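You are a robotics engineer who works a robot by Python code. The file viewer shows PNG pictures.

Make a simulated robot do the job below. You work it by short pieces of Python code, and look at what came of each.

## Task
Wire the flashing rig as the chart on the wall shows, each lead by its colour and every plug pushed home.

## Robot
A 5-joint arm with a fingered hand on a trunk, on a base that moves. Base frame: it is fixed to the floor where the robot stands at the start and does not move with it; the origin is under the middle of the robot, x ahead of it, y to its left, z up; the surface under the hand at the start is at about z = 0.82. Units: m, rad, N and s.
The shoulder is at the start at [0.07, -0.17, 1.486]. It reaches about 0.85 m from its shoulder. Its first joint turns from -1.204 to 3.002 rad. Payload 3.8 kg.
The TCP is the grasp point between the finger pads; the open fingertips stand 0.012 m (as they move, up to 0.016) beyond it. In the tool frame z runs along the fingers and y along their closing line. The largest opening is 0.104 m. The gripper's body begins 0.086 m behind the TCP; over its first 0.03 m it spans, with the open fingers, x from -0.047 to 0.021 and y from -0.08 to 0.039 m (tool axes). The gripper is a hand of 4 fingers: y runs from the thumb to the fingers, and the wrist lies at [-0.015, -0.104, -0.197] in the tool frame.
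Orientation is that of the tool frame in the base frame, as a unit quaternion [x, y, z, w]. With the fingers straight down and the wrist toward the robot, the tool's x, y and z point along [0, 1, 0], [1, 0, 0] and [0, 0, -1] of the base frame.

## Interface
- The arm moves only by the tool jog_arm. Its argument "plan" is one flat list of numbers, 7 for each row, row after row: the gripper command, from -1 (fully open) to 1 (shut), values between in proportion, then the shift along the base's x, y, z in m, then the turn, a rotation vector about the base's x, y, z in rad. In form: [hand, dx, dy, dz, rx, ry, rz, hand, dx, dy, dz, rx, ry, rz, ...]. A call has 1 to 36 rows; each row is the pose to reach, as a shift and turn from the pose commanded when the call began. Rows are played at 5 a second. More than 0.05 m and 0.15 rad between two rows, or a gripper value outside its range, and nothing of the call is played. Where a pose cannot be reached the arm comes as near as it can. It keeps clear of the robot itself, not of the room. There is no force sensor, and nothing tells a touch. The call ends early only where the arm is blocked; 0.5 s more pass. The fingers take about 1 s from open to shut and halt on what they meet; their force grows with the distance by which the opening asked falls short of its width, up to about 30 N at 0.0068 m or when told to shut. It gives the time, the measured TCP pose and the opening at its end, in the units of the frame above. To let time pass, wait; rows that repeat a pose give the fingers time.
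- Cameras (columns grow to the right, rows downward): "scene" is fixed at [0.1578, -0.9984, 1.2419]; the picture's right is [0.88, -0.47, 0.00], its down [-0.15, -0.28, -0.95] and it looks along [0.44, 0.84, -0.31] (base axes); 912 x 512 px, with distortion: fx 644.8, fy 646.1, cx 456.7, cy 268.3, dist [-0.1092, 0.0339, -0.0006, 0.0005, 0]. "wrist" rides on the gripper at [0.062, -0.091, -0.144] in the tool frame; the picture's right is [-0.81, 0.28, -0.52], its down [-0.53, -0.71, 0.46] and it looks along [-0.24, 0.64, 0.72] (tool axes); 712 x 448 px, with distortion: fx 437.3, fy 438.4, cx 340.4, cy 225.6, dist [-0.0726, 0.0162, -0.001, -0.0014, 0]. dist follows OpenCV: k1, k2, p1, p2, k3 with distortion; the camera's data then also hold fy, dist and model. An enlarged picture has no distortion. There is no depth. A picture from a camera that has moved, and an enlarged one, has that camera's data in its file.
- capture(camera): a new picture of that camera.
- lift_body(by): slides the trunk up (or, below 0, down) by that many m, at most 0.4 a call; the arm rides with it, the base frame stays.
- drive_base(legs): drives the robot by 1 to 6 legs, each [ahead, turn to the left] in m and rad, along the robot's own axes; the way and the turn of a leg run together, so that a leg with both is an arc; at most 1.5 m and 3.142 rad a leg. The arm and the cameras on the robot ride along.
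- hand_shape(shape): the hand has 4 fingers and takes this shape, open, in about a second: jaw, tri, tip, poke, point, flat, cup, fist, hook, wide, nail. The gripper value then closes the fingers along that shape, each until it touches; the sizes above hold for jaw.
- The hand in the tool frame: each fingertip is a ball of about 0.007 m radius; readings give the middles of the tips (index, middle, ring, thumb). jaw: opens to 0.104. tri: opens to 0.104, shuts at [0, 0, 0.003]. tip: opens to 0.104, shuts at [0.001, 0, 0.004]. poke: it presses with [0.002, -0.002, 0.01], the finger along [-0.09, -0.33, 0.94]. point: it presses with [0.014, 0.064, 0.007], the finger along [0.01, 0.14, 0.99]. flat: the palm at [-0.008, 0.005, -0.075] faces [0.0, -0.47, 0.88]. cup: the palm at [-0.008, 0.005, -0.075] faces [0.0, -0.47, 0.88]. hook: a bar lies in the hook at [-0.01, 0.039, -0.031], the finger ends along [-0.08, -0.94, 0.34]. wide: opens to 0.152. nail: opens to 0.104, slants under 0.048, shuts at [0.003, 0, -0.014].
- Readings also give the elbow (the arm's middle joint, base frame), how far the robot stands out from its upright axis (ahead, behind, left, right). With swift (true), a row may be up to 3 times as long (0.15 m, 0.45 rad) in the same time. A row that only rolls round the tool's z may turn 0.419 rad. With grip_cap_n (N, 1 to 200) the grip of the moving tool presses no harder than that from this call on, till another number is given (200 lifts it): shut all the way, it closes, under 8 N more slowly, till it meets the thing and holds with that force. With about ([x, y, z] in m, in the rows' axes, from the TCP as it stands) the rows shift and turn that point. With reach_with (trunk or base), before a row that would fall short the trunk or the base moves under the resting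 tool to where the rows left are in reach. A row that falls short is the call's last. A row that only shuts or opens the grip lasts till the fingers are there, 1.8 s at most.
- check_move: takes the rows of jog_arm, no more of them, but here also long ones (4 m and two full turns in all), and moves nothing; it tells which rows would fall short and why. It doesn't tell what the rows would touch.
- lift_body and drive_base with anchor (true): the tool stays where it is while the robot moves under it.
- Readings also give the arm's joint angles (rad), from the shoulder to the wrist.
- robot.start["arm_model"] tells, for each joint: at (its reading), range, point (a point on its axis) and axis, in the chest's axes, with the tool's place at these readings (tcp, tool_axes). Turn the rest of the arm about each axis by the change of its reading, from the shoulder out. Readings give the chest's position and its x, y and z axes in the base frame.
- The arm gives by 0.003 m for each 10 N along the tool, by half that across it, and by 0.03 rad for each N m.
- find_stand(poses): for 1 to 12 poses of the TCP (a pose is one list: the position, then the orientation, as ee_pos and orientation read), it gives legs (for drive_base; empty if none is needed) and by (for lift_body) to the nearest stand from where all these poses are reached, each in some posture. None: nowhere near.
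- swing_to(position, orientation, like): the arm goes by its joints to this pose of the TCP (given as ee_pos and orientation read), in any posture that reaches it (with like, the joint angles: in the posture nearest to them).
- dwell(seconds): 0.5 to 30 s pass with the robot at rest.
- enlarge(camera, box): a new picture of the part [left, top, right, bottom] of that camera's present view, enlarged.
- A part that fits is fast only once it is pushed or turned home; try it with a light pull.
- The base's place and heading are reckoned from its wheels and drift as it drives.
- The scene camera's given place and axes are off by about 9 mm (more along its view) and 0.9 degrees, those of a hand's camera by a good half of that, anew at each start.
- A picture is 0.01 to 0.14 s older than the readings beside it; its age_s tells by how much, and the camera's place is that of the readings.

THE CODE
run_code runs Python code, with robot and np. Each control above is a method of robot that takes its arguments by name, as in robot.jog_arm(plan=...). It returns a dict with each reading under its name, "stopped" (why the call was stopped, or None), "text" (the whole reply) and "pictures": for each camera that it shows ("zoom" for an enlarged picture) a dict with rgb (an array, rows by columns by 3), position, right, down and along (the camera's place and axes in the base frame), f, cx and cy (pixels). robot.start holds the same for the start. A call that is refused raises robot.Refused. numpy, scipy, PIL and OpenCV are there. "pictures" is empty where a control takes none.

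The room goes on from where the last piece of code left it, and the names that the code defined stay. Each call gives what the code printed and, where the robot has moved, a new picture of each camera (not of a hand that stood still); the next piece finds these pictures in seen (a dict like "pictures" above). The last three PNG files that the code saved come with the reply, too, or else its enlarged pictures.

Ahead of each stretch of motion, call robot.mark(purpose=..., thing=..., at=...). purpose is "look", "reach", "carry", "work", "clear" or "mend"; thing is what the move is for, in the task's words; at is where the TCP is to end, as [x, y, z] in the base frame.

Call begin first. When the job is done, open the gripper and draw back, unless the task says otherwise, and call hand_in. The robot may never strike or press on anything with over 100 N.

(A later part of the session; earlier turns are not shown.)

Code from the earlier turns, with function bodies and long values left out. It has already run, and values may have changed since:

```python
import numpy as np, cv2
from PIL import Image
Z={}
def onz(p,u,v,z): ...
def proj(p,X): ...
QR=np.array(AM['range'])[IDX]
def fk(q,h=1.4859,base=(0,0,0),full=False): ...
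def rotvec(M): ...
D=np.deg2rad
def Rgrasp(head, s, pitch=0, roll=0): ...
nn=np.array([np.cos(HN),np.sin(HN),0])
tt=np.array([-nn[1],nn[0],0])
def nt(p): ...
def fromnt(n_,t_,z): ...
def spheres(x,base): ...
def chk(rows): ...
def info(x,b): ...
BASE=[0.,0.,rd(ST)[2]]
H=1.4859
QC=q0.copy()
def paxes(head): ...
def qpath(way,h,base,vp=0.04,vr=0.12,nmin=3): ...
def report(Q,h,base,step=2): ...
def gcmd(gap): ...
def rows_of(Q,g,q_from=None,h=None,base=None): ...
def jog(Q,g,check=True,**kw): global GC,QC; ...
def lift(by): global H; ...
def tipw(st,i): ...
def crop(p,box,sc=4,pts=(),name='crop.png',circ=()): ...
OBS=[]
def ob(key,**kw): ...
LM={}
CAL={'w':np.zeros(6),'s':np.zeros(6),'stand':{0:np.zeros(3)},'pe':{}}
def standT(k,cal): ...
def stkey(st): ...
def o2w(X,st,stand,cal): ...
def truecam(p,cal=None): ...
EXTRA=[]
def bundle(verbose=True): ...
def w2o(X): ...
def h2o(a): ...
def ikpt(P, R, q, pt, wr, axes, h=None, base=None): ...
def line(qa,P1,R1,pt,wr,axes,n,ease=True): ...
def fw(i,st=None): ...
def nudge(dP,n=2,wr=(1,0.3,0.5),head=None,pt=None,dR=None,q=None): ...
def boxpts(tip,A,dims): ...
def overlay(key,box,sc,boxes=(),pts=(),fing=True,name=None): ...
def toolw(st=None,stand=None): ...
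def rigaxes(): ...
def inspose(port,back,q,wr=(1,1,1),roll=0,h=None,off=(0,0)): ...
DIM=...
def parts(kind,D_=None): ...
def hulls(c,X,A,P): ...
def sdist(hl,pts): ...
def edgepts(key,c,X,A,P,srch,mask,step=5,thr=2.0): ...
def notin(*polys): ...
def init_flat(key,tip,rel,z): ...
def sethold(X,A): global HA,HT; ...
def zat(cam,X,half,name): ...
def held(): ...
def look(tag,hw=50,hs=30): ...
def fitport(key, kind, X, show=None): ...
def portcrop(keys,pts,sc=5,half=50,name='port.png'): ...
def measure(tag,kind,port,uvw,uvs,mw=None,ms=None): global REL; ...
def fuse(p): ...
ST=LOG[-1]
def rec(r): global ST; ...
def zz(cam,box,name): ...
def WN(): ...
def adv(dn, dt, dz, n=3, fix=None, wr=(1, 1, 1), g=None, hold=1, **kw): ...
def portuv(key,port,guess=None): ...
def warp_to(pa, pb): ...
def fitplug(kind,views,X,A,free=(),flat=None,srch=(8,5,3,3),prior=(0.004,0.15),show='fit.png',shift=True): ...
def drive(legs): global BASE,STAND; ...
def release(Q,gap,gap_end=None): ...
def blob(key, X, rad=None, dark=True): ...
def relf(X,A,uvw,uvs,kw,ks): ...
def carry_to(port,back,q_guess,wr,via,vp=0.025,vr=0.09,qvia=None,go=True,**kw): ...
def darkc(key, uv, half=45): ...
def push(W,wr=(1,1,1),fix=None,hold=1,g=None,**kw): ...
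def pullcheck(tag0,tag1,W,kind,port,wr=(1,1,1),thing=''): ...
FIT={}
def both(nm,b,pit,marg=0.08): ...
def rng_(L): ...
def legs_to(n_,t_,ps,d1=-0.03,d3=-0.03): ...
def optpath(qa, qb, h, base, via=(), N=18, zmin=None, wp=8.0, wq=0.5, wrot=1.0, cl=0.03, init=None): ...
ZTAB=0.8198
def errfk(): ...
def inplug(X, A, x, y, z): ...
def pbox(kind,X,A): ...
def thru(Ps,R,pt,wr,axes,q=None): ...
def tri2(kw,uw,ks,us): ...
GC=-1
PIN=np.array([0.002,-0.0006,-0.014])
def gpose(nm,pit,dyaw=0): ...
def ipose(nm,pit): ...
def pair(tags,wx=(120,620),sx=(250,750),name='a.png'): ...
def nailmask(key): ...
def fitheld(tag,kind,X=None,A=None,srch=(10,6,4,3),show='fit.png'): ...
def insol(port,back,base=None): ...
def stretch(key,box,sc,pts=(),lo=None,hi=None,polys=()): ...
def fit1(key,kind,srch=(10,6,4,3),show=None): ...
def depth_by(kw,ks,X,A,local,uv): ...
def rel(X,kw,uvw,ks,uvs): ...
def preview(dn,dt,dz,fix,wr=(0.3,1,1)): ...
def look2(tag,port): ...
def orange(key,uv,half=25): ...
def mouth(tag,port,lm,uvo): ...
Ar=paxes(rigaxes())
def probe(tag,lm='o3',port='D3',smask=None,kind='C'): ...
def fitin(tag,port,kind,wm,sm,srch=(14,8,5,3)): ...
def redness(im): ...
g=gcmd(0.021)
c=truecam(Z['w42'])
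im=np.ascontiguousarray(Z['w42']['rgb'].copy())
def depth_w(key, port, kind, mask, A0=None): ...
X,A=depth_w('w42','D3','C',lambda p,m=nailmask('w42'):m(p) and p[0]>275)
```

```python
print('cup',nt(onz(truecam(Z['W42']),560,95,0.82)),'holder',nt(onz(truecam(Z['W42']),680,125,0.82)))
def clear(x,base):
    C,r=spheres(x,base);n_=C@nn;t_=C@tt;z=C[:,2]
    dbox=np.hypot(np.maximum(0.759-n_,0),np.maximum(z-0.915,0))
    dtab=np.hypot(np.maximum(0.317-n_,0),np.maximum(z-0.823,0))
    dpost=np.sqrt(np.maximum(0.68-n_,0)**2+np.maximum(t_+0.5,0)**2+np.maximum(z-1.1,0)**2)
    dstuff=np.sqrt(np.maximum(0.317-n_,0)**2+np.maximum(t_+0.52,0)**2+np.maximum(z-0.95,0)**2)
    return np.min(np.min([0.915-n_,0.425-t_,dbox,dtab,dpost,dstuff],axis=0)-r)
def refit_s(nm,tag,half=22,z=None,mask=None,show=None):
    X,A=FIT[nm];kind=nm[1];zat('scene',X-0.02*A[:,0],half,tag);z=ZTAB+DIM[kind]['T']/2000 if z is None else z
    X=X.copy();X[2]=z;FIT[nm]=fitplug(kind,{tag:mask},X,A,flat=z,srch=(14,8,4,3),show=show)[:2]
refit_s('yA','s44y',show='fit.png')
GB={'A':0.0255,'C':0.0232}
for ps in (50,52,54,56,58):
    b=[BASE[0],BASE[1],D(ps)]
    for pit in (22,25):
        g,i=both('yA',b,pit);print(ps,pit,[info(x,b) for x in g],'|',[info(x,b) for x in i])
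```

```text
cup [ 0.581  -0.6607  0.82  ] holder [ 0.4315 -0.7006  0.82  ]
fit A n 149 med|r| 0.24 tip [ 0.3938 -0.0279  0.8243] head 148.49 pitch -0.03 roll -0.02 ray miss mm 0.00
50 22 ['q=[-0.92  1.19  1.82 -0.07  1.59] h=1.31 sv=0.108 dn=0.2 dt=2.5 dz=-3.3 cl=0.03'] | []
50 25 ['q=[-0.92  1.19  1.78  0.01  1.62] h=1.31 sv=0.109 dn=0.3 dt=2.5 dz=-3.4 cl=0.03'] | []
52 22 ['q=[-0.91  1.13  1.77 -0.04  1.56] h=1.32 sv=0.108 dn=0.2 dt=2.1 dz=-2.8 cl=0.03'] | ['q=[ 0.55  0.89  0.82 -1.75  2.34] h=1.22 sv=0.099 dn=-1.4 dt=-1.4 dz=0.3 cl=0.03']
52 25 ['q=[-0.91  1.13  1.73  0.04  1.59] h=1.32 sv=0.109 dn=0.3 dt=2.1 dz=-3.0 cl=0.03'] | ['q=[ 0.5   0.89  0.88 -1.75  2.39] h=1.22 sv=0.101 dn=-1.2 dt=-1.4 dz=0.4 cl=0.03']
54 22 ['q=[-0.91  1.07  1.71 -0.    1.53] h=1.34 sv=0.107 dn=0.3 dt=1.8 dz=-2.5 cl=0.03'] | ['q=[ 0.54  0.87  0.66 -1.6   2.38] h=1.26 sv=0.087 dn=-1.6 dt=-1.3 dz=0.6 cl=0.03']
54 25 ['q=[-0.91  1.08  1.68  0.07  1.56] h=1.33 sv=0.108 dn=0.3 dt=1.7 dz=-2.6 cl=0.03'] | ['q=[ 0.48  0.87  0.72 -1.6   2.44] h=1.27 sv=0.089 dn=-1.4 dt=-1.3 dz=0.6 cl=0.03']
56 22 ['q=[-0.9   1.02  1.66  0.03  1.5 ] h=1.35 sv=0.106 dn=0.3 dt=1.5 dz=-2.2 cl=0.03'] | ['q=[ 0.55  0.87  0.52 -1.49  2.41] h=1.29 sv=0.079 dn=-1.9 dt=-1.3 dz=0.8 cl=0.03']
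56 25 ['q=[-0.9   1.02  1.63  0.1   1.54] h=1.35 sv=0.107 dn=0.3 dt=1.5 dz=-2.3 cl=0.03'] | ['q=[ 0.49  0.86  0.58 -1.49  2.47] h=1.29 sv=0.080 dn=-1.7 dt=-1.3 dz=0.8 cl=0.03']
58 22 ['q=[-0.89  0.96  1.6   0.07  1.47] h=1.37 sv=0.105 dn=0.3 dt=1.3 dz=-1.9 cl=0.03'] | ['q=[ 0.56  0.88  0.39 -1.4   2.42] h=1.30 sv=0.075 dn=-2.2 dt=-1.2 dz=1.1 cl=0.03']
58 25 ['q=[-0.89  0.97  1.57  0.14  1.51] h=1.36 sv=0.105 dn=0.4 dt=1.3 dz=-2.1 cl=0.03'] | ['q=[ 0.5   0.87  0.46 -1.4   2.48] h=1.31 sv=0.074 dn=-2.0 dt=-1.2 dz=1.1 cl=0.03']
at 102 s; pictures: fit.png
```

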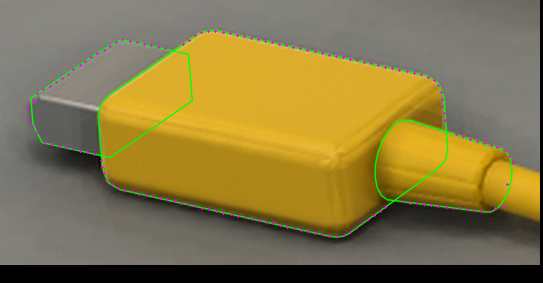

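```python
import inspect
print({k:np.round(nt(v),4) for k,v in LM.items()})
a=robot.capture(camera='scene')['pictures']['scene'];b=WN()
Image.fromarray(a['rgb']).save('s.png');Image.fromarray(b['rgb']).save('w.png')
```

```text
{'A': array([0.7572, 0.0495, 0.8652]), 'B': array([ 0.7577, -0.0002,  0.8651]), 'C': array([ 0.7579, -0.0501,  0.8653]), 'D1': array([ 0.7585, -0.1511,  0.8651]), 'D2': array([ 0.7591, -0.2553,  0.8652]), 'D3': array([ 0.7596, -0.3607,  0.8651]), 'OUT': array([0.7565, 0.2001, 0.8651]), 'POWER': array([0.757 , 0.1082, 0.8651]), 'bAr': array([0.4099, 0.2447, 0.8251]), 'bCr': array([0.4249, 0.2904, 0.8248]), 'ch1': array([ 0.92  , -0.2487,  1.1314]), 'ch2': array([ 0.9207, -0.1223,  1.028 ]), 'k1r': array([0.6594, 0.0475, 0.8257]), 'k1t': array([0.7003, 0.028 , 0.8255]), 'k2r': array([0.6384, 0.0045, 0.8255]), 'k2t': array([ 0.6794, -0.0152,  0.8255]), 'rAr': array([ 0.4862, -0.1832,  0.8246]), 'rCr': array([ 0.4829, -0.1565,  0.8242]), 'yAr': array([ 0.4313, -0.0496,  0.825 ]), 'yCr': array([ 0.4547, -0.0087,  0.8238]), 'k2u': array([ 0.6767, -0.0186,  0.8255]), 'o3': array([ 0.805 , -0.3503,  0.9095]), 'sc3': array([ 0.8042, -0.3167,  0.8254])}
at 102 s; pictures: s.png, w.png
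```

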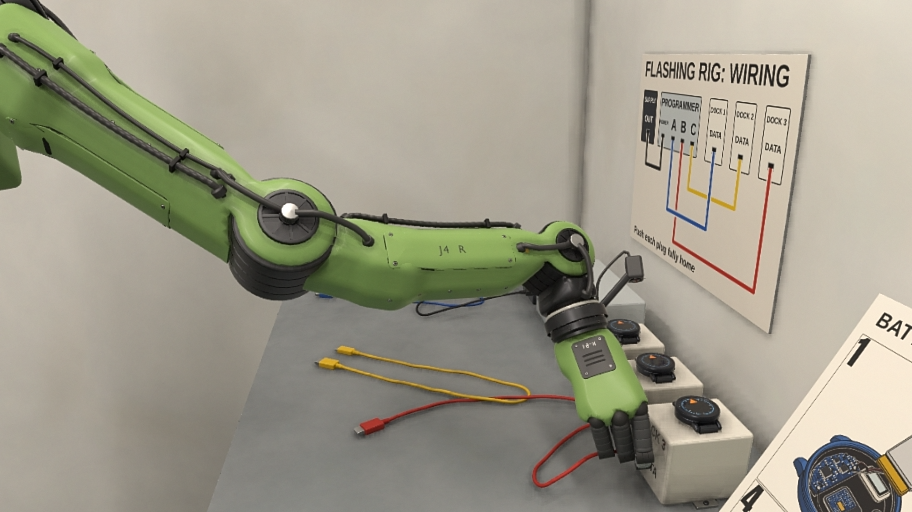

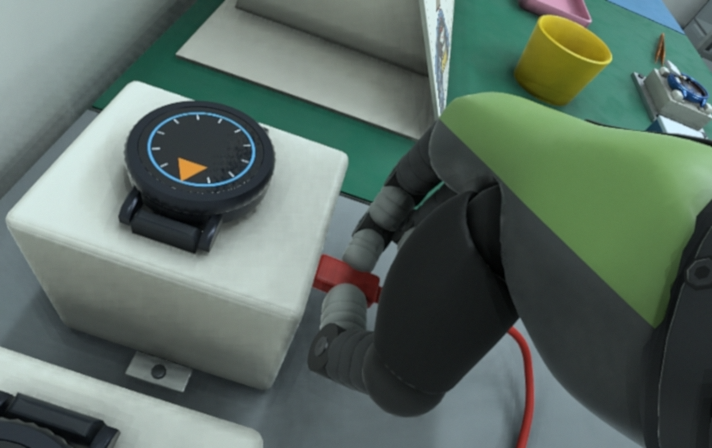

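```python
zz('scene',[325,402,414,452],'s45r')
zz('scene',[295,335,384,385],'s45y')
Image.fromarray(np.vstack([Z['s45r']['rgb'],Z['s45y']['rgb']])).save('a.png')
print(Z['s45r']['rgb'].shape, DIM, GB, PIN, QR)
```

```text
(514, 912, 3) {'k': {'Lt': np.float64(9.203923109943638), 'Lb': np.float64(25.788436797306677), 'W': 10.8, 'T': 10.8, 'r': np.float64(1.877882310135195), 'tw': np.float64(5.259029961171393), 'th': 5.2, 'ch': 1.2, 'Lr': np.float64(10.06564333338392), 'r1': np.float64(3.5034624809736545), 'r2': np.float64(2.6959833848893493)}, 'A': {'Lt': 8.8, 'Lb': 26, 'W': 17, 'T': 9, 'r': 2, 'tw': 12, 'th': 4.5, 'ch': 1.0, 'Lr': 9.8, 'r1': 3.5, 'r2': 2.72}, 'C': {'Lt': 6.6, 'Lb': 26, 'W': 13, 'T': 8, 'r': 2, 'tw': 8.2, 'th': 2.5, 'ch': 0.6, 'Lr': 9.8, 'r1': 3.5, 'r2': 2.72}} {'A': 0.0255, 'C': 0.0232} [ 0.002  -0.0006 -0.014 ] [[-1.1519  2.9671]
 [-0.4014  2.5656]
 [ 0.0349  2.5133]
 [-2.0071  2.0071]
 [-3.002   3.002 ]]
at 102 s; pictures: a.png
```

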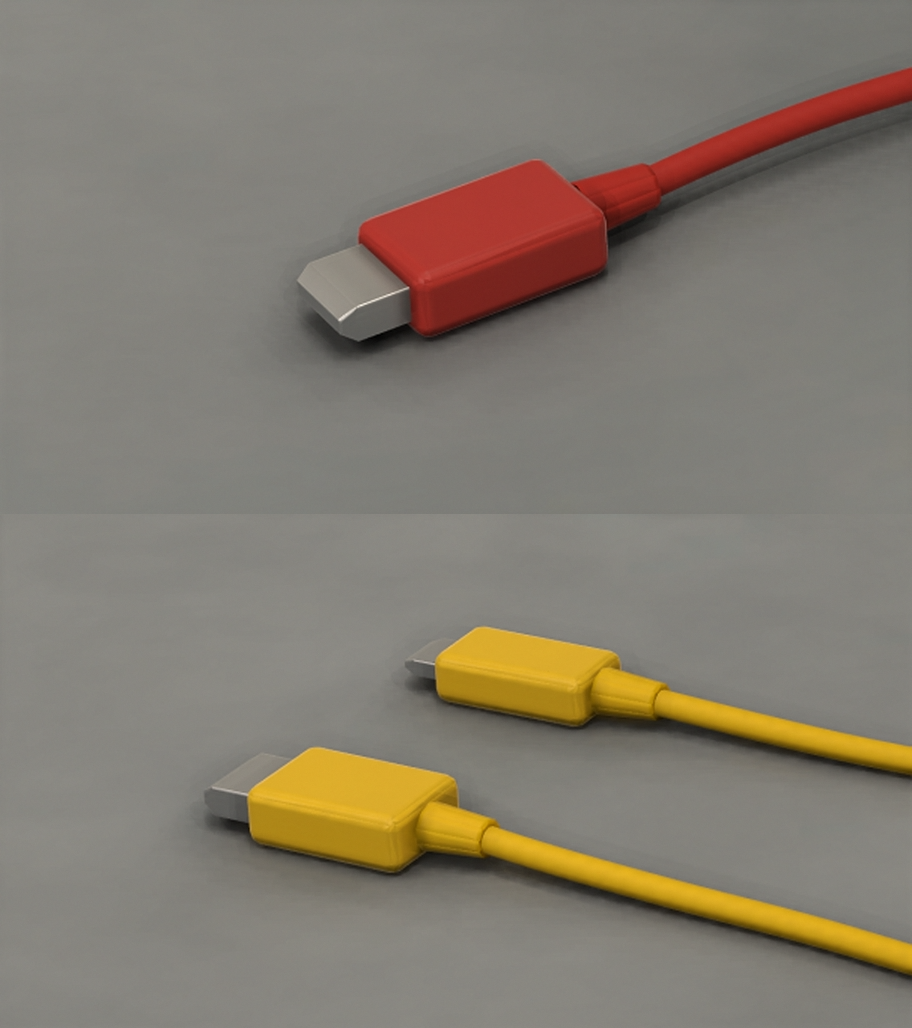

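```python
z=ZTAB+0.0045
X,A=init_flat('s45r',(320,305),(655,180),z)
FIT['rA']=fitplug('A',{'s45r':None},X,A,flat=z,srch=(14,8,4,3))[:2]
for nm in ['yA','yC','rA','bA','bC']:
    X,A=FIT[nm];print(nm,np.round(nt(X),4),np.round(np.rad2deg(np.arctan2(A[1,0],A[0,0])-rigaxes()),1))
print('stand cal',CAL['stand'])
for psi in range(10,75,6):
    b=(BASE[0],BASE[1],D(psi))
    for pit in (20,):
        g,i=both('rA',b,pit)
        print(psi,pit,'G',[info(x,b) for x in g],'I',[info(x,b) for x in i])
```

```text
fit A n 172 med|r| 0.33 tip [ 0.4561 -0.2251  0.8243] head -150.83 pitch 0.02 roll 0.04 ray miss mm 0.00
yA [ 0.3938 -0.0279  0.8243] 148.5
yC [0.4187 0.0135 0.8229] 149.4
rA [ 0.4561 -0.2251  0.8243] -150.8
bA [0.3677 0.2596 0.8235] 161.7
bC [0.3846 0.3043 0.8243] 161.6
stand cal {0: array([0., 0., 0.]), 1: array([ 0.0007, -0.0004,  0.0105]), 2: array([0.0011, 0.0034, 0.004 ]), 3: array([ 0.0034,  0.0012, -0.003 ])}
10 20 G [] I []
16 20 G ['q=[-0.92  2.34  1.52  1.12  1.26] h=1.08 sv=0.141 dn=1.5 dt=2.1 dz=-1.1 cl=0.03'] I []
22 20 G [] I []
28 20 G [] I []
34 20 G [] I []
40 20 G [] I []
46 20 G [] I []
52 20 G [] I []
58 20 G [] I ['q=[ 0.65  0.95  0.7  -1.78  2.3 ] h=1.19 sv=0.101 dn=-1.6 dt=-1.4 dz=0.2 cl=0.03']
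64 20 G [] I ['q=[ 0.67  0.96  0.28 -1.44  2.36] h=1.26 sv=0.086 dn=2.3 dt=1.2 dz=-0.9 cl=0.03']
70 20 G [] I []
at 102 s; pictures: fit.png
```

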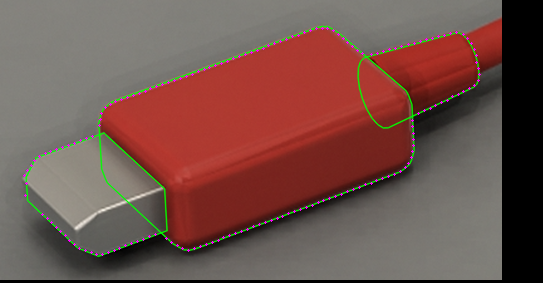

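```python
for psi in (50,52,54,56,58):
    b=(BASE[0],BASE[1],D(psi))
    for pit in (16,20,24):
        g,i=both('yA',b,pit)
        print(psi,pit,'G',[info(x,b) for x in g],'\n       I',[info(x,b) for x in i])
print('rA')
for psi in range(-10,30,4):
    b=(BASE[0],BASE[1],D(psi))
    for pit in (14,20):
        g,i=both('rA',b,pit)
        if g: print(psi,pit,'G',[info(x,b) for x in g])
```

```text
50 16 G ['q=[-0.92  1.19  1.88 -0.22  1.53] h=1.31 sv=0.099 dn=0.0 dt=2.5 dz=-2.9 cl=0.04'] 
       I []
50 20 G ['q=[-0.92  1.19  1.84 -0.11  1.57] h=1.31 sv=0.107 dn=0.1 dt=2.6 dz=-3.2 cl=0.03'] 
       I []
50 24 G ['q=[-0.92  1.19  1.79 -0.02  1.61] h=1.31 sv=0.109 dn=0.2 dt=2.5 dz=-3.4 cl=0.03'] 
       I []
52 16 G ['q=[-0.91  1.12  1.83 -0.18  1.49] h=1.32 sv=0.104 dn=0.1 dt=2.1 dz=-2.4 cl=0.04'] 
       I ['q=[ 0.66  0.92  0.79 -1.84  2.2 ] h=1.18 sv=0.103 dn=-1.6 dt=-1.3 dz=0.1 cl=0.02']
52 20 G ['q=[-0.91  1.13  1.79 -0.09  1.54] h=1.32 sv=0.108 dn=0.2 dt=2.1 dz=-2.7 cl=0.03'] 
       I ['q=[ 0.58  0.89  0.8  -1.76  2.3 ] h=1.21 sv=0.098 dn=-1.4 dt=-1.3 dz=0.3 cl=0.03']
52 24 G ['q=[-0.91  1.13  1.75  0.01  1.58] h=1.32 sv=0.108 dn=0.3 dt=2.1 dz=-2.9 cl=0.03'] 
       I ['q=[ 0.52  0.89  0.86 -1.75  2.38] h=1.22 sv=0.100 dn=-1.3 dt=-1.4 dz=0.4 cl=0.03']
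54 16 G ['q=[-0.9   1.06  1.77 -0.15  1.45] h=1.34 sv=0.107 dn=0.2 dt=1.7 dz=-2.1 cl=0.04'] 
       I ['q=[ 0.64  0.89  0.58 -1.65  2.26] h=1.24 sv=0.088 dn=-1.8 dt=-1.3 dz=0.5 cl=0.02']
54 20 G ['q=[-0.91  1.07  1.73 -0.05  1.5 ] h=1.34 sv=0.107 dn=0.2 dt=1.8 dz=-2.4 cl=0.03'] 
       I ['q=[ 0.57  0.87  0.62 -1.61  2.34] h=1.26 sv=0.086 dn=-1.7 dt=-1.3 dz=0.6 cl=0.03']
54 24 G ['q=[-0.91  1.08  1.69  0.04  1.55] h=1.33 sv=0.107 dn=0.3 dt=1.7 dz=-2.6 cl=0.03'] 
       I ['q=[ 0.5   0.87  0.7  -1.6   2.42] h=1.27 sv=0.088 dn=-1.5 dt=-1.3 dz=0.6 cl=0.03']
56 16 G ['q=[-0.89  1.    1.71 -0.11  1.42] h=1.36 sv=0.107 dn=0.2 dt=1.4 dz=-1.8 cl=0.04'] 
       I ['q=[ 0.66  0.9   0.44 -1.54  2.28] h=1.27 sv=0.083 dn=-2.1 dt=-1.2 dz=0.8 cl=0.02']
56 20 G ['q=[-0.9   1.01  1.67 -0.02  1.47] h=1.35 sv=0.106 dn=0.3 dt=1.5 dz=-2.1 cl=0.03'] 
       I ['q=[ 0.58  0.88  0.49 -1.5   2.36] h=1.28 sv=0.080 dn=-2.0 dt=-1.2 dz=0.8 cl=0.03']
56 24 G ['q=[-0.9   1.02  1.64  0.08  1.52] h=1.35 sv=0.106 dn=0.3 dt=1.5 dz=-2.3 cl=0.03'] 
       I ['q=[ 0.51  0.86  0.56 -1.49  2.45] h=1.29 sv=0.080 dn=-1.7 dt=-1.3 dz=0.8 cl=0.03']
58 16 G ['q=[-0.88  0.94  1.64 -0.07  1.38] h=1.37 sv=0.106 dn=0.3 dt=1.2 dz=-1.6 cl=0.04'] 
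       I ['q=[ 0.67  0.91  0.32 -1.45  2.28] h=1.28 sv=0.080 dn=-2.3 dt=-1.1 dz=0.9 cl=0.02']
58 20 G ['q=[-0.89  0.96  1.61  0.02  1.44] h=1.37 sv=0.105 dn=0.3 dt=1.3 dz=-1.8 cl=0.03'] 
       I ['q=[ 0.6   0.89  0.36 -1.41  2.37] h=1.30 sv=0.076 dn=-2.2 dt=-1.2 dz=1.0 cl=0.03']
58 24 G ['q=[-0.89  0.97  1.58  0.11  1.5 ] h=1.36 sv=0.105 dn=0.3 dt=1.3 dz=-2.0 cl=0.03'] 
       I ['q=[ 0.53  0.87  0.43 -1.4   2.46] h=1.31 sv=0.074 dn=-2.0 dt=-1.2 dz=1.1 cl=0.03']
rA
18 14 G ['q=[-0.99  2.25  1.56  0.94  1.14] h=1.14 sv=0.140 dn=-1.5 dt=-1.9 dz=1.6 cl=0.04']
18 20 G ['q=[-0.99  2.29  1.51  1.07  1.22] h=1.11 sv=0.142 dn=1.5 dt=1.9 dz=-1.3 cl=0.03']
22 14 G ['q=[-1.07  2.15  1.53  0.9   1.08] h=1.18 sv=0.141 dn=-1.5 dt=-1.7 dz=2.0 cl=0.04']
at 102 s; pictures: none, as the robot has not moved
```

```python
Ar=paxes(h2o(rigaxes()))
p_now=fk(QC,H,BASE)[0]
robot.mark(purpose='clear',thing='red lead, narrow plug in DOCK 3',at=[float(v) for v in p_now+Ar@np.array([-0.012,0,0.072])])
Q=nudge(Ar@np.array([-0.012,0,0.012]),3,(0.3,1,1),h2o(rigaxes()))
release(Q,0.024,0.027)
lift(0.06)
b54=(BASE[0],BASE[1],D(54))
P,R,hd=gpose('yA',22)
qh,e,er=ikpt(P+[0,0,0.05],R,np.array([-0.91,1.07,1.7,0.0,1.53]),PIN,(1,0.3,0.5),paxes(hd),h=H,base=b54);print(qh,e,er)
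qg,e,er=ikpt(P,R,qh,PIN,(1,0.3,0.5),paxes(hd),h=H,base=b54);print(qg,e,er)
way=optpath(QC,qh,H,BASE,zmin=lambda p:0.90)
Q=qpath(way,H,BASE,vp=0.04,vr=0.13);report(Q,H,BASE,2)
for psi in (28,35,45,54): print(psi,clear(np.r_[qh,H],(BASE[0],BASE[1],D(psi))))
```

```text
end err mm 0.01 rot [-2.69  0.04 -0.09] q [ 0.41  0.83  0.92 -1.59  2.14]
t 103.5 stop None gap 0.0268 ee(nt) [ 0.7292 -0.3629  0.8645] ee-fk mm [ 0.5 -2.4  0.3] rot deg [ 0.07 -0.2  -0.02] dq [ 0.    -0.    -0.007  0.007  0.002] dh 0.0008 tips [0.0023, 0.0209, -0.0136] [0.0013, -0.0205, -0.0153]
t 104.8 stop None gap 0.027 ee(nt) [ 0.7298 -0.3624  0.9228] ee-fk mm [ 1.1 -1.8 -1.4] rot deg [-0.09  0.13 -0.03] dq [ 0.003  0.002 -0.005  0.002 -0.001] dh -0.0015 tips [0.0023, 0.0209, -0.0136] [0.0022, -0.0215, -0.0147]
[-0.9238  1.1886  1.5061  0.5858  1.7451] 0.00011682868312184346 [  1.1085 -20.8526   8.832 ]
[-0.911   1.0812  1.7113  0.0048  1.5347] 5.187378905190027e-06 [ 0.1166 -0.3097  0.2635]
0 [ 0.37  0.83  0.97 -1.58  2.14] [ 0.728 -0.357  0.923] cl 0.077 xhead -1 z [ 0.32 -0.06 -0.95]
2 [ 0.18  0.85  1.2  -1.5   2.17] [ 0.721 -0.342  0.915] cl 0.077 xhead 11 z [ 0.4  -0.03 -0.91]
4 [-0.04  0.89  1.39 -1.34  2.21] [ 0.709 -0.324  0.908] cl 0.081 xhead 26 z [ 0.47  0.07 -0.88]
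6 [-0.24  0.97  1.52 -1.12  2.27] [ 0.695 -0.306  0.904] cl 0.087 xhead 41 z [ 0.48  0.21 -0.85]
8 [-0.42  1.07  1.58 -0.86  2.33] [ 0.679 -0.29   0.901] cl 0.091 xhead 54 z [ 0.42  0.36 -0.83]
10 [-0.57  1.18  1.58 -0.57  2.39] [ 0.661 -0.274  0.9  ] cl 0.092 xhead 67 z [ 0.28  0.48 -0.83]
12 [-0.68  1.28  1.53 -0.26  2.41] [ 0.638 -0.259  0.9  ] cl 0.094 xhead 78 z [ 0.1   0.56 -0.82]
14 [-0.75  1.34  1.47  0.05  2.38] [ 0.61  -0.249  0.903] cl 0.102 xhead 88 z [-0.1   0.6  -0.79]
16 [-0.79  1.37  1.41  0.34  2.3 ] [ 0.573 -0.243  0.91 ] cl 0.106 xhead 100 z [-0.29  0.61 -0.74]
18 [-0.83  1.37  1.39  0.59  2.16] [ 0.523 -0.241  0.917] cl 0.091 xhead 114 z [-0.45  0.57 -0.69]
20 [-0.9   1.28  1.46  0.67  1.89] [ 0.454 -0.25   0.894] cl 0.061 xhead 130 z [-0.5   0.52 -0.69]
22 [-0.92  1.19  1.51  0.59  1.75] [ 0.427 -0.257  0.867] cl 0.043 xhead 132 z [-0.44  0.52 -0.73]
28 0.047153747632969416
35 0.06397930806083665
45 0.06397930806083665
54 0.06397930806083665
at 105 s; pictures: scene, wrist
```

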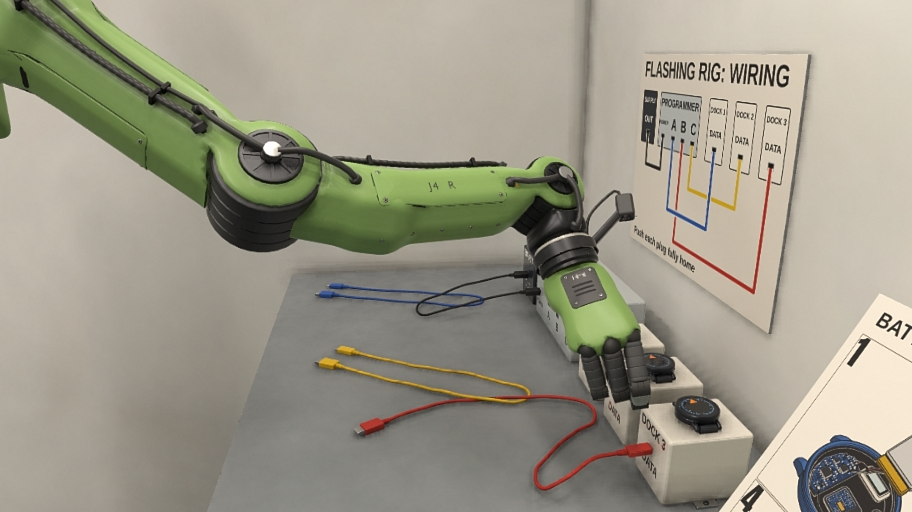

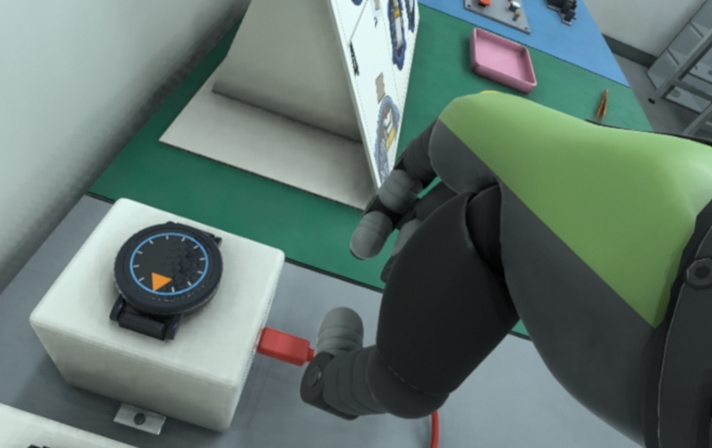

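```python
qh,e,er=ikpt(P+[0,0,0.045],R,np.array([-0.91,1.07,1.7,0.0,1.53]),PIN,(1,0.3,0.5),paxes(hd),h=H,base=b54);print(qh,e,er)
pa,pb=fk(QC,H,BASE)[0],fk(qh,H,BASE)[0]
way=optpath(QC,qh,H,BASE,via=[(0.5,(pa+pb)/2+[0,0,0.02],12.)],zmin=lambda p:min(0.91,pb[2]+0.4*np.linalg.norm((p-pb)[:2])))
Q=qpath(way,H,BASE,vp=0.04,vr=0.135);report(Q,H,BASE,2)
print(chk(rows_of(Q,gcmd(0.028))))
```

```text
[-0.9276  1.1857  1.5233  0.5394  1.731 ] 0.00011257649048400519 [  1.1312 -19.1072   8.2231]
0 [ 0.37  0.84  0.97 -1.58  2.15] [ 0.729 -0.358  0.923] cl 0.076 xhead -1 z [ 0.33 -0.06 -0.94]
2 [ 0.16  0.86  1.19 -1.47  2.2 ] [ 0.727 -0.349  0.917] cl 0.074 xhead 11 z [ 0.44 -0.02 -0.9 ]
4 [-0.07  0.93  1.36 -1.26  2.28] [ 0.722 -0.338  0.912] cl 0.075 xhead 26 z [ 0.52  0.1  -0.85]
6 [-0.3   1.03  1.46 -0.99  2.39] [ 0.713 -0.328  0.91 ] cl 0.076 xhead 41 z [ 0.53  0.26 -0.81]
8 [-0.5   1.16  1.48 -0.67  2.51] [ 0.701 -0.318  0.91 ] cl 0.075 xhead 54 z [ 0.43  0.42 -0.79]
10 [-0.65  1.29  1.44 -0.36  2.6 ] [ 0.685 -0.308  0.91 ] cl 0.072 xhead 63 z [ 0.26  0.55 -0.8 ]
12 [-0.76  1.38  1.36 -0.04  2.63] [ 0.663 -0.302  0.91 ] cl 0.073 xhead 71 z [ 0.05  0.61 -0.79]
14 [-0.84  1.42  1.28  0.28  2.6 ] [ 0.627 -0.3    0.91 ] cl 0.084 xhead 78 z [-0.17  0.64 -0.75]
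16 [-0.88  1.42  1.25  0.55  2.47] [ 0.574 -0.295  0.911] cl 0.081 xhead 88 z [-0.38  0.62 -0.69]
18 [-0.9   1.36  1.33  0.64  2.21] [ 0.511 -0.28   0.899] cl 0.062 xhead 106 z [-0.48  0.56 -0.68]
20 [-0.92  1.25  1.46  0.58  1.89] [ 0.454 -0.265  0.874] cl 0.048 xhead 124 z [-0.46  0.52 -0.72]
22 [-0.93  1.19  1.52  0.54  1.73] [ 0.427 -0.257  0.862] cl 0.046 xhead 131 z [-0.43  0.5  -0.75]
every row is in reach
at 105 s; pictures: scene, wrist
```

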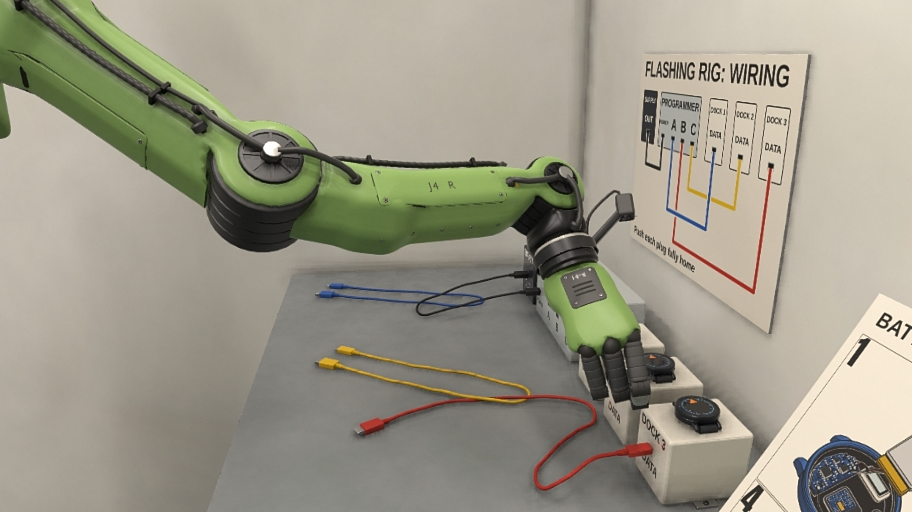

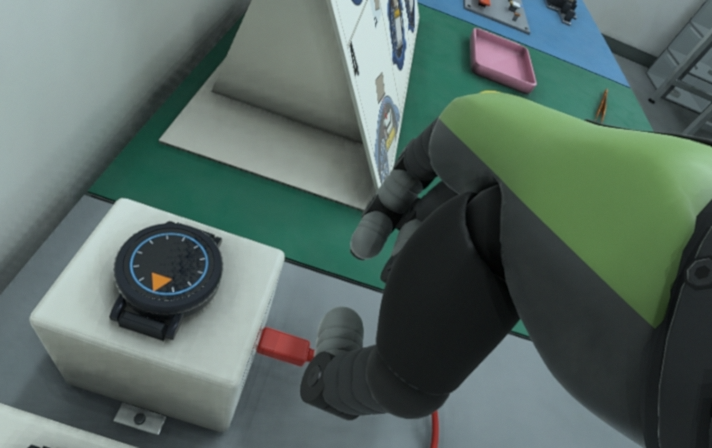

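```python
way=optpath(QC,qh,H,BASE,zmin=lambda p:min(0.905,pb[2]+0.4*np.linalg.norm((p-pb)[:2])))
Q=qpath(way,H,BASE,vp=0.04,vr=0.135);print(len(Q),min(clear(np.r_[q,H],BASE) for q in Q))
robot.mark(purpose='reach',thing='yellow lead, wide plug',at=[float(v) for v in P-R@PIN])
jog(Q,gcmd(0.028))
drive([[0,D(54)-BASE[2]]])
Z['W46']=WN()
X,A=FIT['yA']
zat('wrist',X-0.02*A[:,0],70,'w46');zat('scene',X-0.02*A[:,0],30,'s46')
Image.fromarray(np.vstack([overlay('w46',[0,0,712,448],1,pts=[X,FIT['yC'][0]]),overlay('s46',[100,0,812,512],1,pts=[X,FIT['yC'][0]])])).save('a.png')
```

```text
22 0.04554430842477374
t 109.8 stop None gap 0.028 ee(nt) [ 0.4253 -0.2592  0.8616] ee-fk mm [-1.8 -1.8 -0.2] rot deg [-0.31  0.01 -0.14] dq [-0.004 -0.004  0.001 -0.005 -0.001] dh 0.0004 tips [0.0023, 0.0209, -0.0136] [0.0022, -0.0215, -0.0147]
base [-0.0466 -0.1935] 53.834875375645254 [0.324, 0.272, 0.309, 0.583]
t 111.9 stop None gap 0.028 ee(nt) [ 0.4064 -0.0427  0.8605] ee-fk mm [-0.5 -1.6 -1.3] rot deg [-0.42 -0.07 -0.31] dq [-0.004 -0.003  0.002 -0.007  0.   ] dh 0.0004 tips [0.0023, 0.0209, -0.0136] [0.0022, -0.0215, -0.0147]
at 112 s; pictures: scene, wrist, a.png
```

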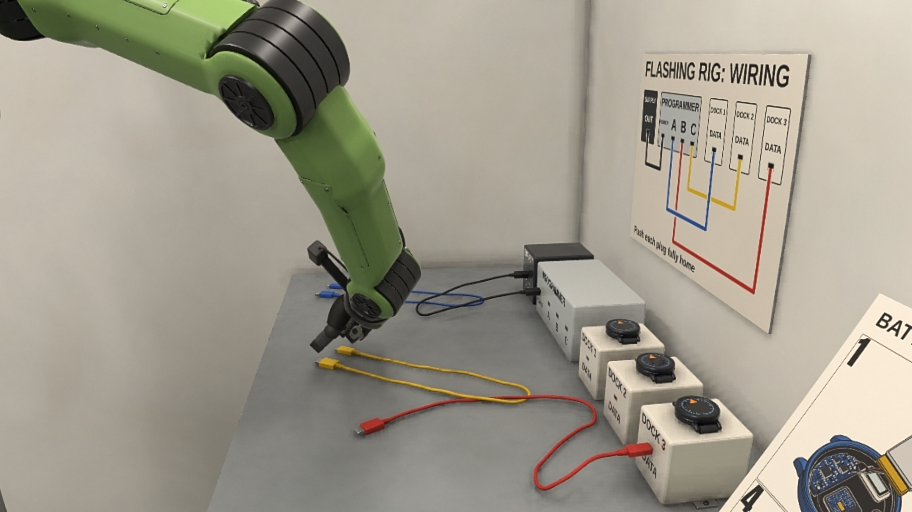

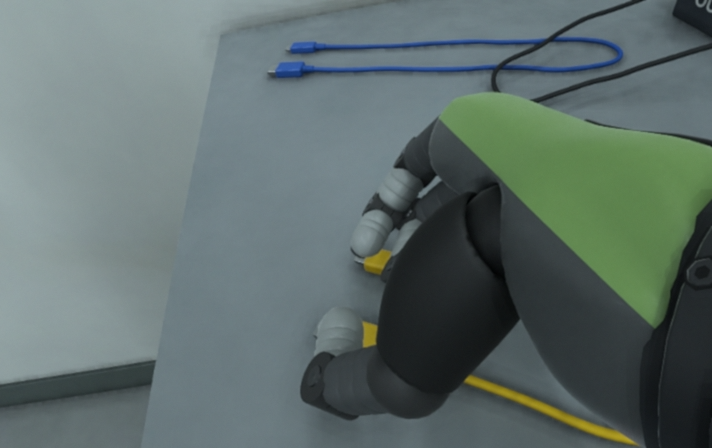

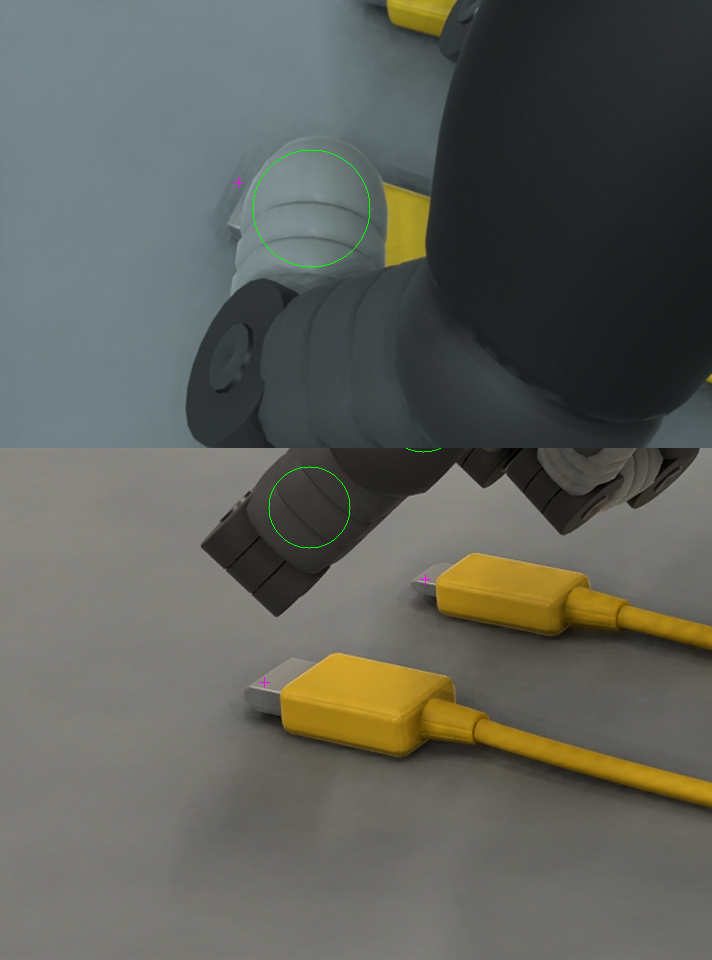

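```python
zat('wrist',(LM['bAr']+LM['bCr'])/2+fromnt(-0.02,0,0),38,'w46b');zat('scene',(LM['bAr']+LM['bCr'])/2+fromnt(-0.02,0,0),18,'s46b')
zat('wrist',(FIT['yA'][0]+FIT['yC'][0])/2,62,'w46y')
def ovp(key,nms,sc=1,box=None,pts=()):
    c=truecam(Z[key]);h_,w_=Z[key]['rgb'].shape[:2];box=[0,0,w_,h_] if box is None else box
    polys=[V for nm in nms for V,E in hulls(c,*FIT[nm],parts(nm[1]))]
    return stretch(key,np.array(box),sc,pts=[proj(c,p)[0] for p in pts],polys=polys,lo=0,hi=220)
def vs(ims,name='a.png'):
    w=max(i.shape[1] for i in ims);Image.fromarray(np.vstack([np.pad(i,((0,0),(0,w-i.shape[1]),(0,0))) for i in ims])).save(name)
vs([ovp('w46b',['bA','bC'],pts=[LM['bAr'],LM['bCr']]),ovp('s46b',['bA','bC'],pts=[LM['bAr'],LM['bCr']])])
vs([ovp('w46y',['yA','yC']),ovp('s46',['yA','yC'])],'b.png')
```

```text
at 112 s; pictures: a.png, b.png
```

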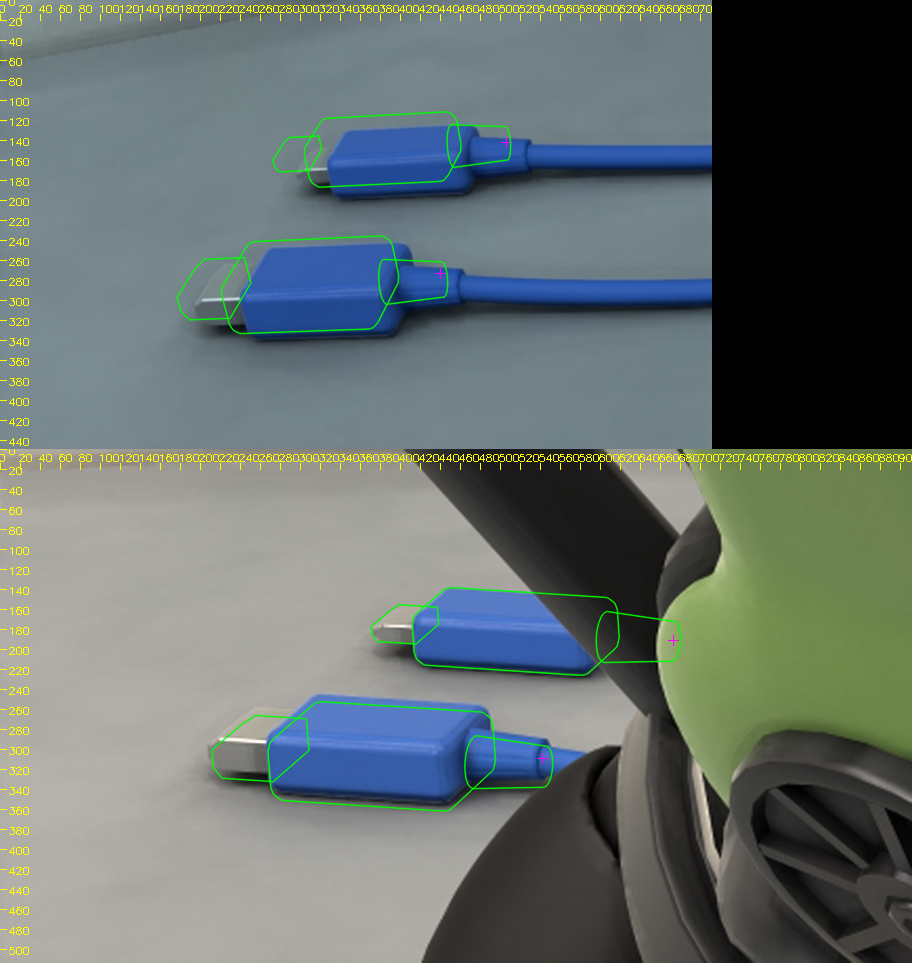

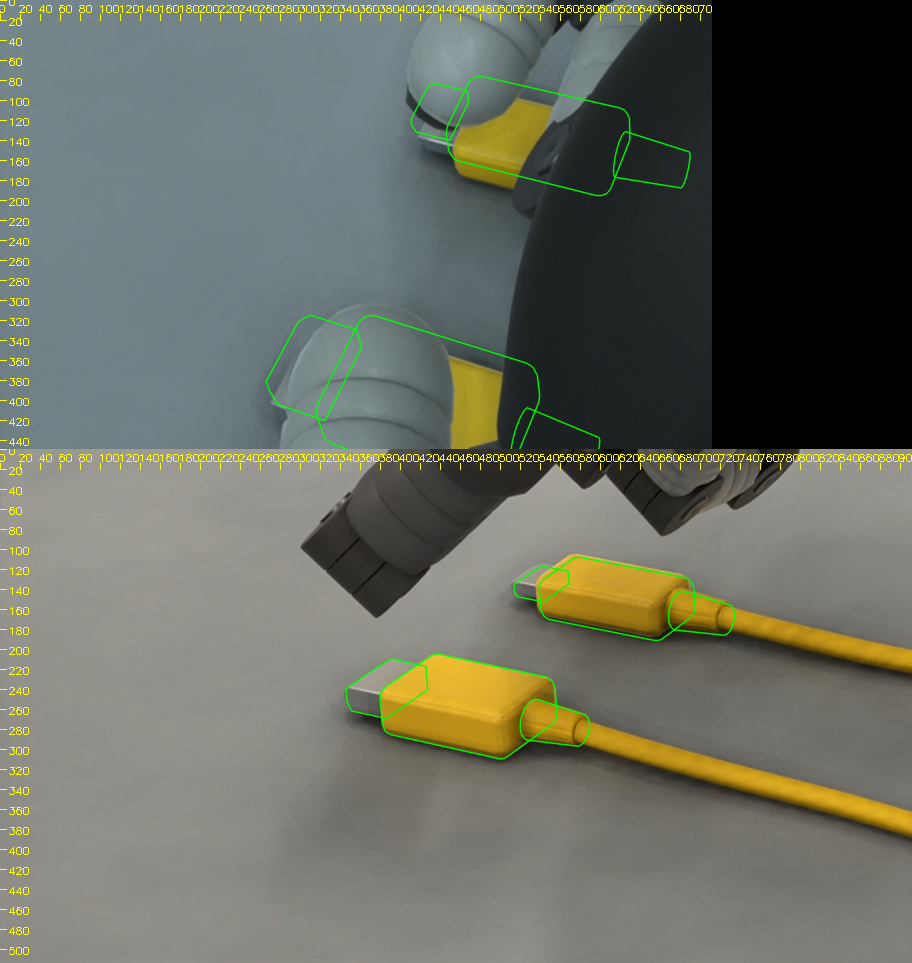

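```python
def fitone(nm,key,mask=None,shift=(0,0),srch=(14,8,4,3),show=None,pri=0.15):
    X,A=FIT[nm];z=ZTAB+DIM[nm[1]]['T']/2000;X=X.copy();X[2]=z;c=truecam(Z[key])
    F=X-A[:,0]*DIM[nm[1]]['Lt']/1000;uv=proj(c,F)[0]+shift;X=X+onz(c,*uv,z)-F
    X,A,_=fitplug(nm[1],{key:mask},X,A,flat=z,srch=srch,show=show,prior=(0.004,pri))
    return X,A,proj(c,X-A[:,0]*DIM[nm[1]]['Lt']/1000)[0]
def inpoly(*ps):
    f=notin(*ps);return lambda p:not f(p)
r={}
r['bAw']=fitone('bA','w46b',shift=(18,6),show='f1.png')
r['bCw']=fitone('bC','w46b',shift=(22,12))
r['bAs']=fitone('bA','s46b',mask=notin([545,280,700,400]),shift=(-2,-8))
r['bCs']=fitone('bC','s46b',mask=notin([[500,110],[600,235],[800,235],[800,110]]),shift=(0,0))
r['yCs']=fitone('yC','s46');r['yAs']=fitone('yA','s46')
FIT['yC']=r['yCs'][:2];FIT['yA']=r['yAs'][:2];FIT['bA']=r['bAs'][:2];FIT['bC']=r['bCs'][:2]
r['yCw']=fitone('yC','w46y',mask=inpoly([[415,135],[470,140],[520,160],[508,200],[415,180]],[527,90,548,112]),shift=(8,14),show='f2.png',pri=0.01)
for k,v in r.items(): print(k,np.round(nt(v[0]),4),np.round(v[2],1))
```

```text
fit A n 119 med|r| 0.80 tip [0.3707 0.2539 0.8243] head 161.84 pitch -0.02 roll -0.02 ray miss mm 0.00
fit C n 101 med|r| 0.68 tip [0.3882 0.298  0.8238] head 162.21 pitch -0.01 roll -0.02 ray miss mm 0.00
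fit A n 144 med|r| 0.31 tip [0.3674 0.2604 0.8243] head 161.56 pitch -0.01 roll -0.02 ray miss mm 0.00
fit C n 79 med|r| 0.76 tip [0.3848 0.306  0.8238] head 157.84 pitch 0.01 roll -0.03 ray miss mm 0.00
fit C n 93 med|r| 0.27 tip [0.4181 0.0131 0.8238] head 149.61 pitch -0.02 roll -0.01 ray miss mm 0.00
fit A n 108 med|r| 0.24 tip [ 0.3938 -0.0279  0.8243] head 148.82 pitch -0.02 roll -0.01 ray miss mm 0.00
fit C n 28 med|r| 0.31 tip [0.4191 0.0095 0.8238] head 149.43 pitch 0.00 roll 0.00 ray miss mm 0.00
bAw [0.3707 0.2539 0.8243] [254.2 294.8]
bCw [0.3882 0.298  0.8238] [335.8 166.3]
bAs [0.3674 0.2604 0.8243] [287.4 293. ]
bCs [0.3848 0.306  0.8238] [428.1 176.4]
yCs [0.4181 0.0131 0.8238] [552.1 133.7]
yAs [ 0.3938 -0.0279  0.8243] [405.4 242.5]
yCw [0.4191 0.0095 0.8238] [464.9 130.6]
at 112 s; pictures: f1.png, f2.png
```

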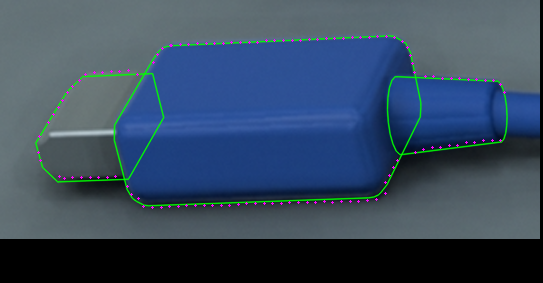

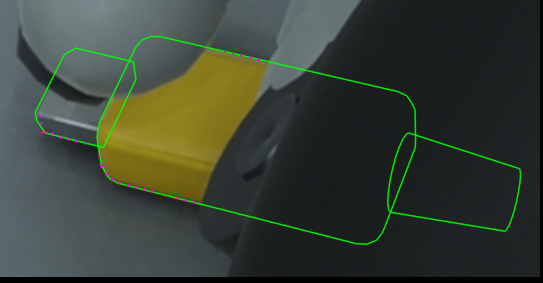

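```python
def addplugobs(name,kind,pairs,X,A):
    LM[name]=X-A[:,0]*DIM[kind]['Lt']/1000;z=ZTAB+DIM[kind]['T']/2000
    for key,uv,s in pairs: OBS.append((key,name,np.array(uv,float),s))
    EXTRA.append(lambda lm,name=name,z=z:(lm[name][2]-z)/0.0007)
addplugobs('bA46','A',[('w46b',r['bAw'][2],2.0),('s46b',r['bAs'][2],2.0)],*FIT['bA'])
addplugobs('yC46','C',[('w46y',r['yCw'][2],1.5),('s46',r['yCs'][2],1.5)],*FIT['yC'])
import time;t0=time.time();bundle();print(time.time()-t0,len(OBS))
print(nt(LM['bA46']),nt(LM['yC46']),np.round(nt(LM['C']),4))
vs([ovp('w46y',['yA','yC']),ovp('w46b',['bA','bC'])],'b.png')
```

```text
cost 51.78475417325563 w [ 0.001   0.0029 -0.0028 -0.0085 -0.0009 -0.0066] s [-0.0041  0.0069 -0.0152  0.0039 -0.0021  0.0052] stands {0: array([0., 0., 0.]), 1: array([ 0.0009, -0.0002,  0.0105]), 2: array([0.0013, 0.0035, 0.0041]), 3: array([ 0.0035,  0.0013, -0.0026]), 4: array([0.0028, 0.0023, 0.0046])}
  big w3_k f0 [-5.4475 -0.4257]
  big W17 B [ 1.2372 -2.8155]
19.6656231880188 107
[0.3761 0.2559 0.8245] [0.4239 0.0107 0.8234] [ 0.7581 -0.0498  0.8654]
at 112 s; pictures: b.png
```

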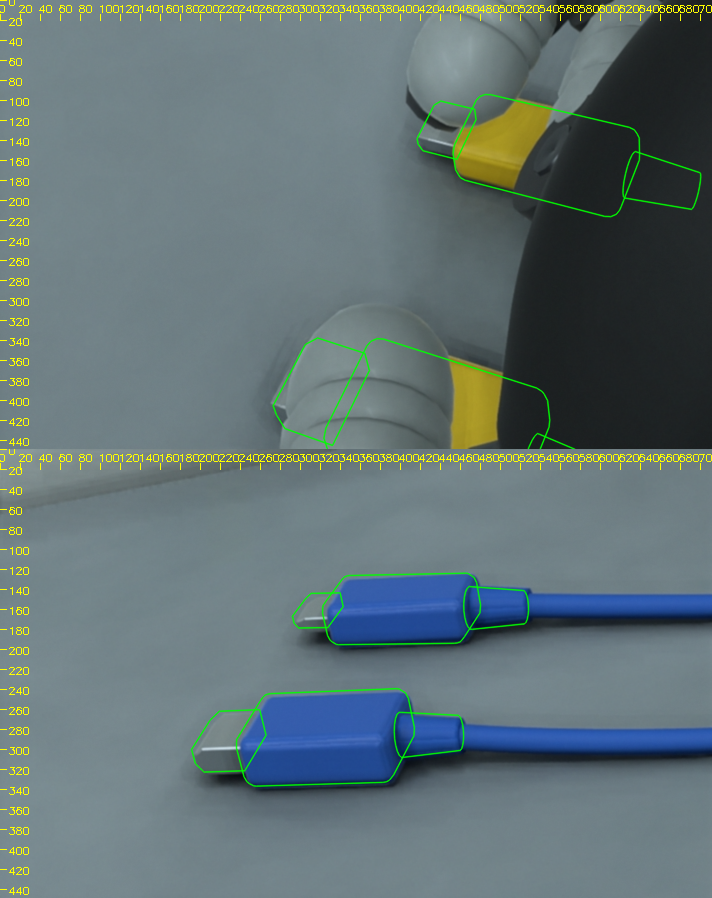

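```python
FIT['yA']=fitone('yA','s46')[:2];FIT['yC']=fitone('yC','s46')[:2]
X,A=FIT['yA'];E0=errfk();print(np.round(1000*nt(E0),1))
hd=h2o(np.arctan2(A[1,0],A[0,0]))
E0=0.5*E0+0.5*fromnt(-0.0005,-0.0015,-0.0005)
Pg=inplug(X,A,-26.5,0.7,8.6)-E0
Q=line(QC,Pg,Rgrasp(hd,1,D(22)),PIN,(1,0.15,0.7),paxes(hd),7)
for q in Q:
    p,Rr=fk(q,H,BASE);print(np.round(1000*paxes(hd).T@(p+Rr@PIN-Pg),1),np.round(np.rad2deg(paxes(hd).T@rotvec(Rr@Rgrasp(hd,1,D(22)).T)),1))
```

```text
fit A n 108 med|r| 0.24 tip [ 0.3939 -0.0281  0.8243] head 148.88 pitch -0.03 roll -0.01 ray miss mm 0.00
fit C n 92 med|r| 0.25 tip [0.4183 0.0128 0.8238] head 149.66 pitch -0.02 roll -0.01 ray miss mm 0.00
[-0.5 -1.4 -1.7]
end err mm 0.01 rot [ 0.13 -1.75  0.17] q [-0.91  1.08  1.69  0.05  1.55]
[ 1.3 -0.4 39.8] [  1.  -17.9   7.3]
[ 1.1 -0.4 33.5] [  0.8 -16.    6.2]
[ 0.9 -0.3 26. ] [  0.6 -13.5   4.9]
[ 0.6 -0.2 18.2] [  0.5 -10.6   3.5]
[ 0.4 -0.1 10.7] [ 0.3 -7.4  2.2]
[ 0.1 -0.1  4.4] [ 0.2 -4.2  1. ]
[ 0. -0. -0.] [ 0.1 -1.7  0.2]
at 112 s; pictures: none, as the robot has not moved
```

```python
robot.mark(purpose='reach',thing='yellow lead, wide plug',at=[float(v) for v in fk(Q[-1],H,BASE)[0]])
jog(Q,gcmd(0.028))
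Z['W47']=WN();zat('wrist',X-0.02*A[:,0],70,'w47');zat('scene',X-0.025*A[:,0],26,'s47')
vs([ovp('w47',['yA','yC']),ovp('s47',['yA','yC'])],'b.png')
print('tips in plug frame',[np.round(1000*A.T@(fw(i)-X),1) for i in (0,1,2,3)])
```

```text
t 114.3 stop None gap 0.028 ee(nt) [ 0.4098 -0.0448  0.8156] ee-fk mm [-2.1 -1.3 -0.3] rot deg [-0.04  0.22 -0.25] dq [-0.001 -0.006  0.004 -0.007 -0.001] dh 0.0004 tips [0.0023, 0.0209, -0.0136] [0.0022, -0.0215, -0.0147]
tips in plug frame [array([-24.9, -20.1,   4.5]), array([-48.2,   5.5,  30.5]), array([-66.4,   7.4,  31.8]), array([-25.3,  22.3,   5.7])]
at 114 s; pictures: scene, wrist, b.png
```

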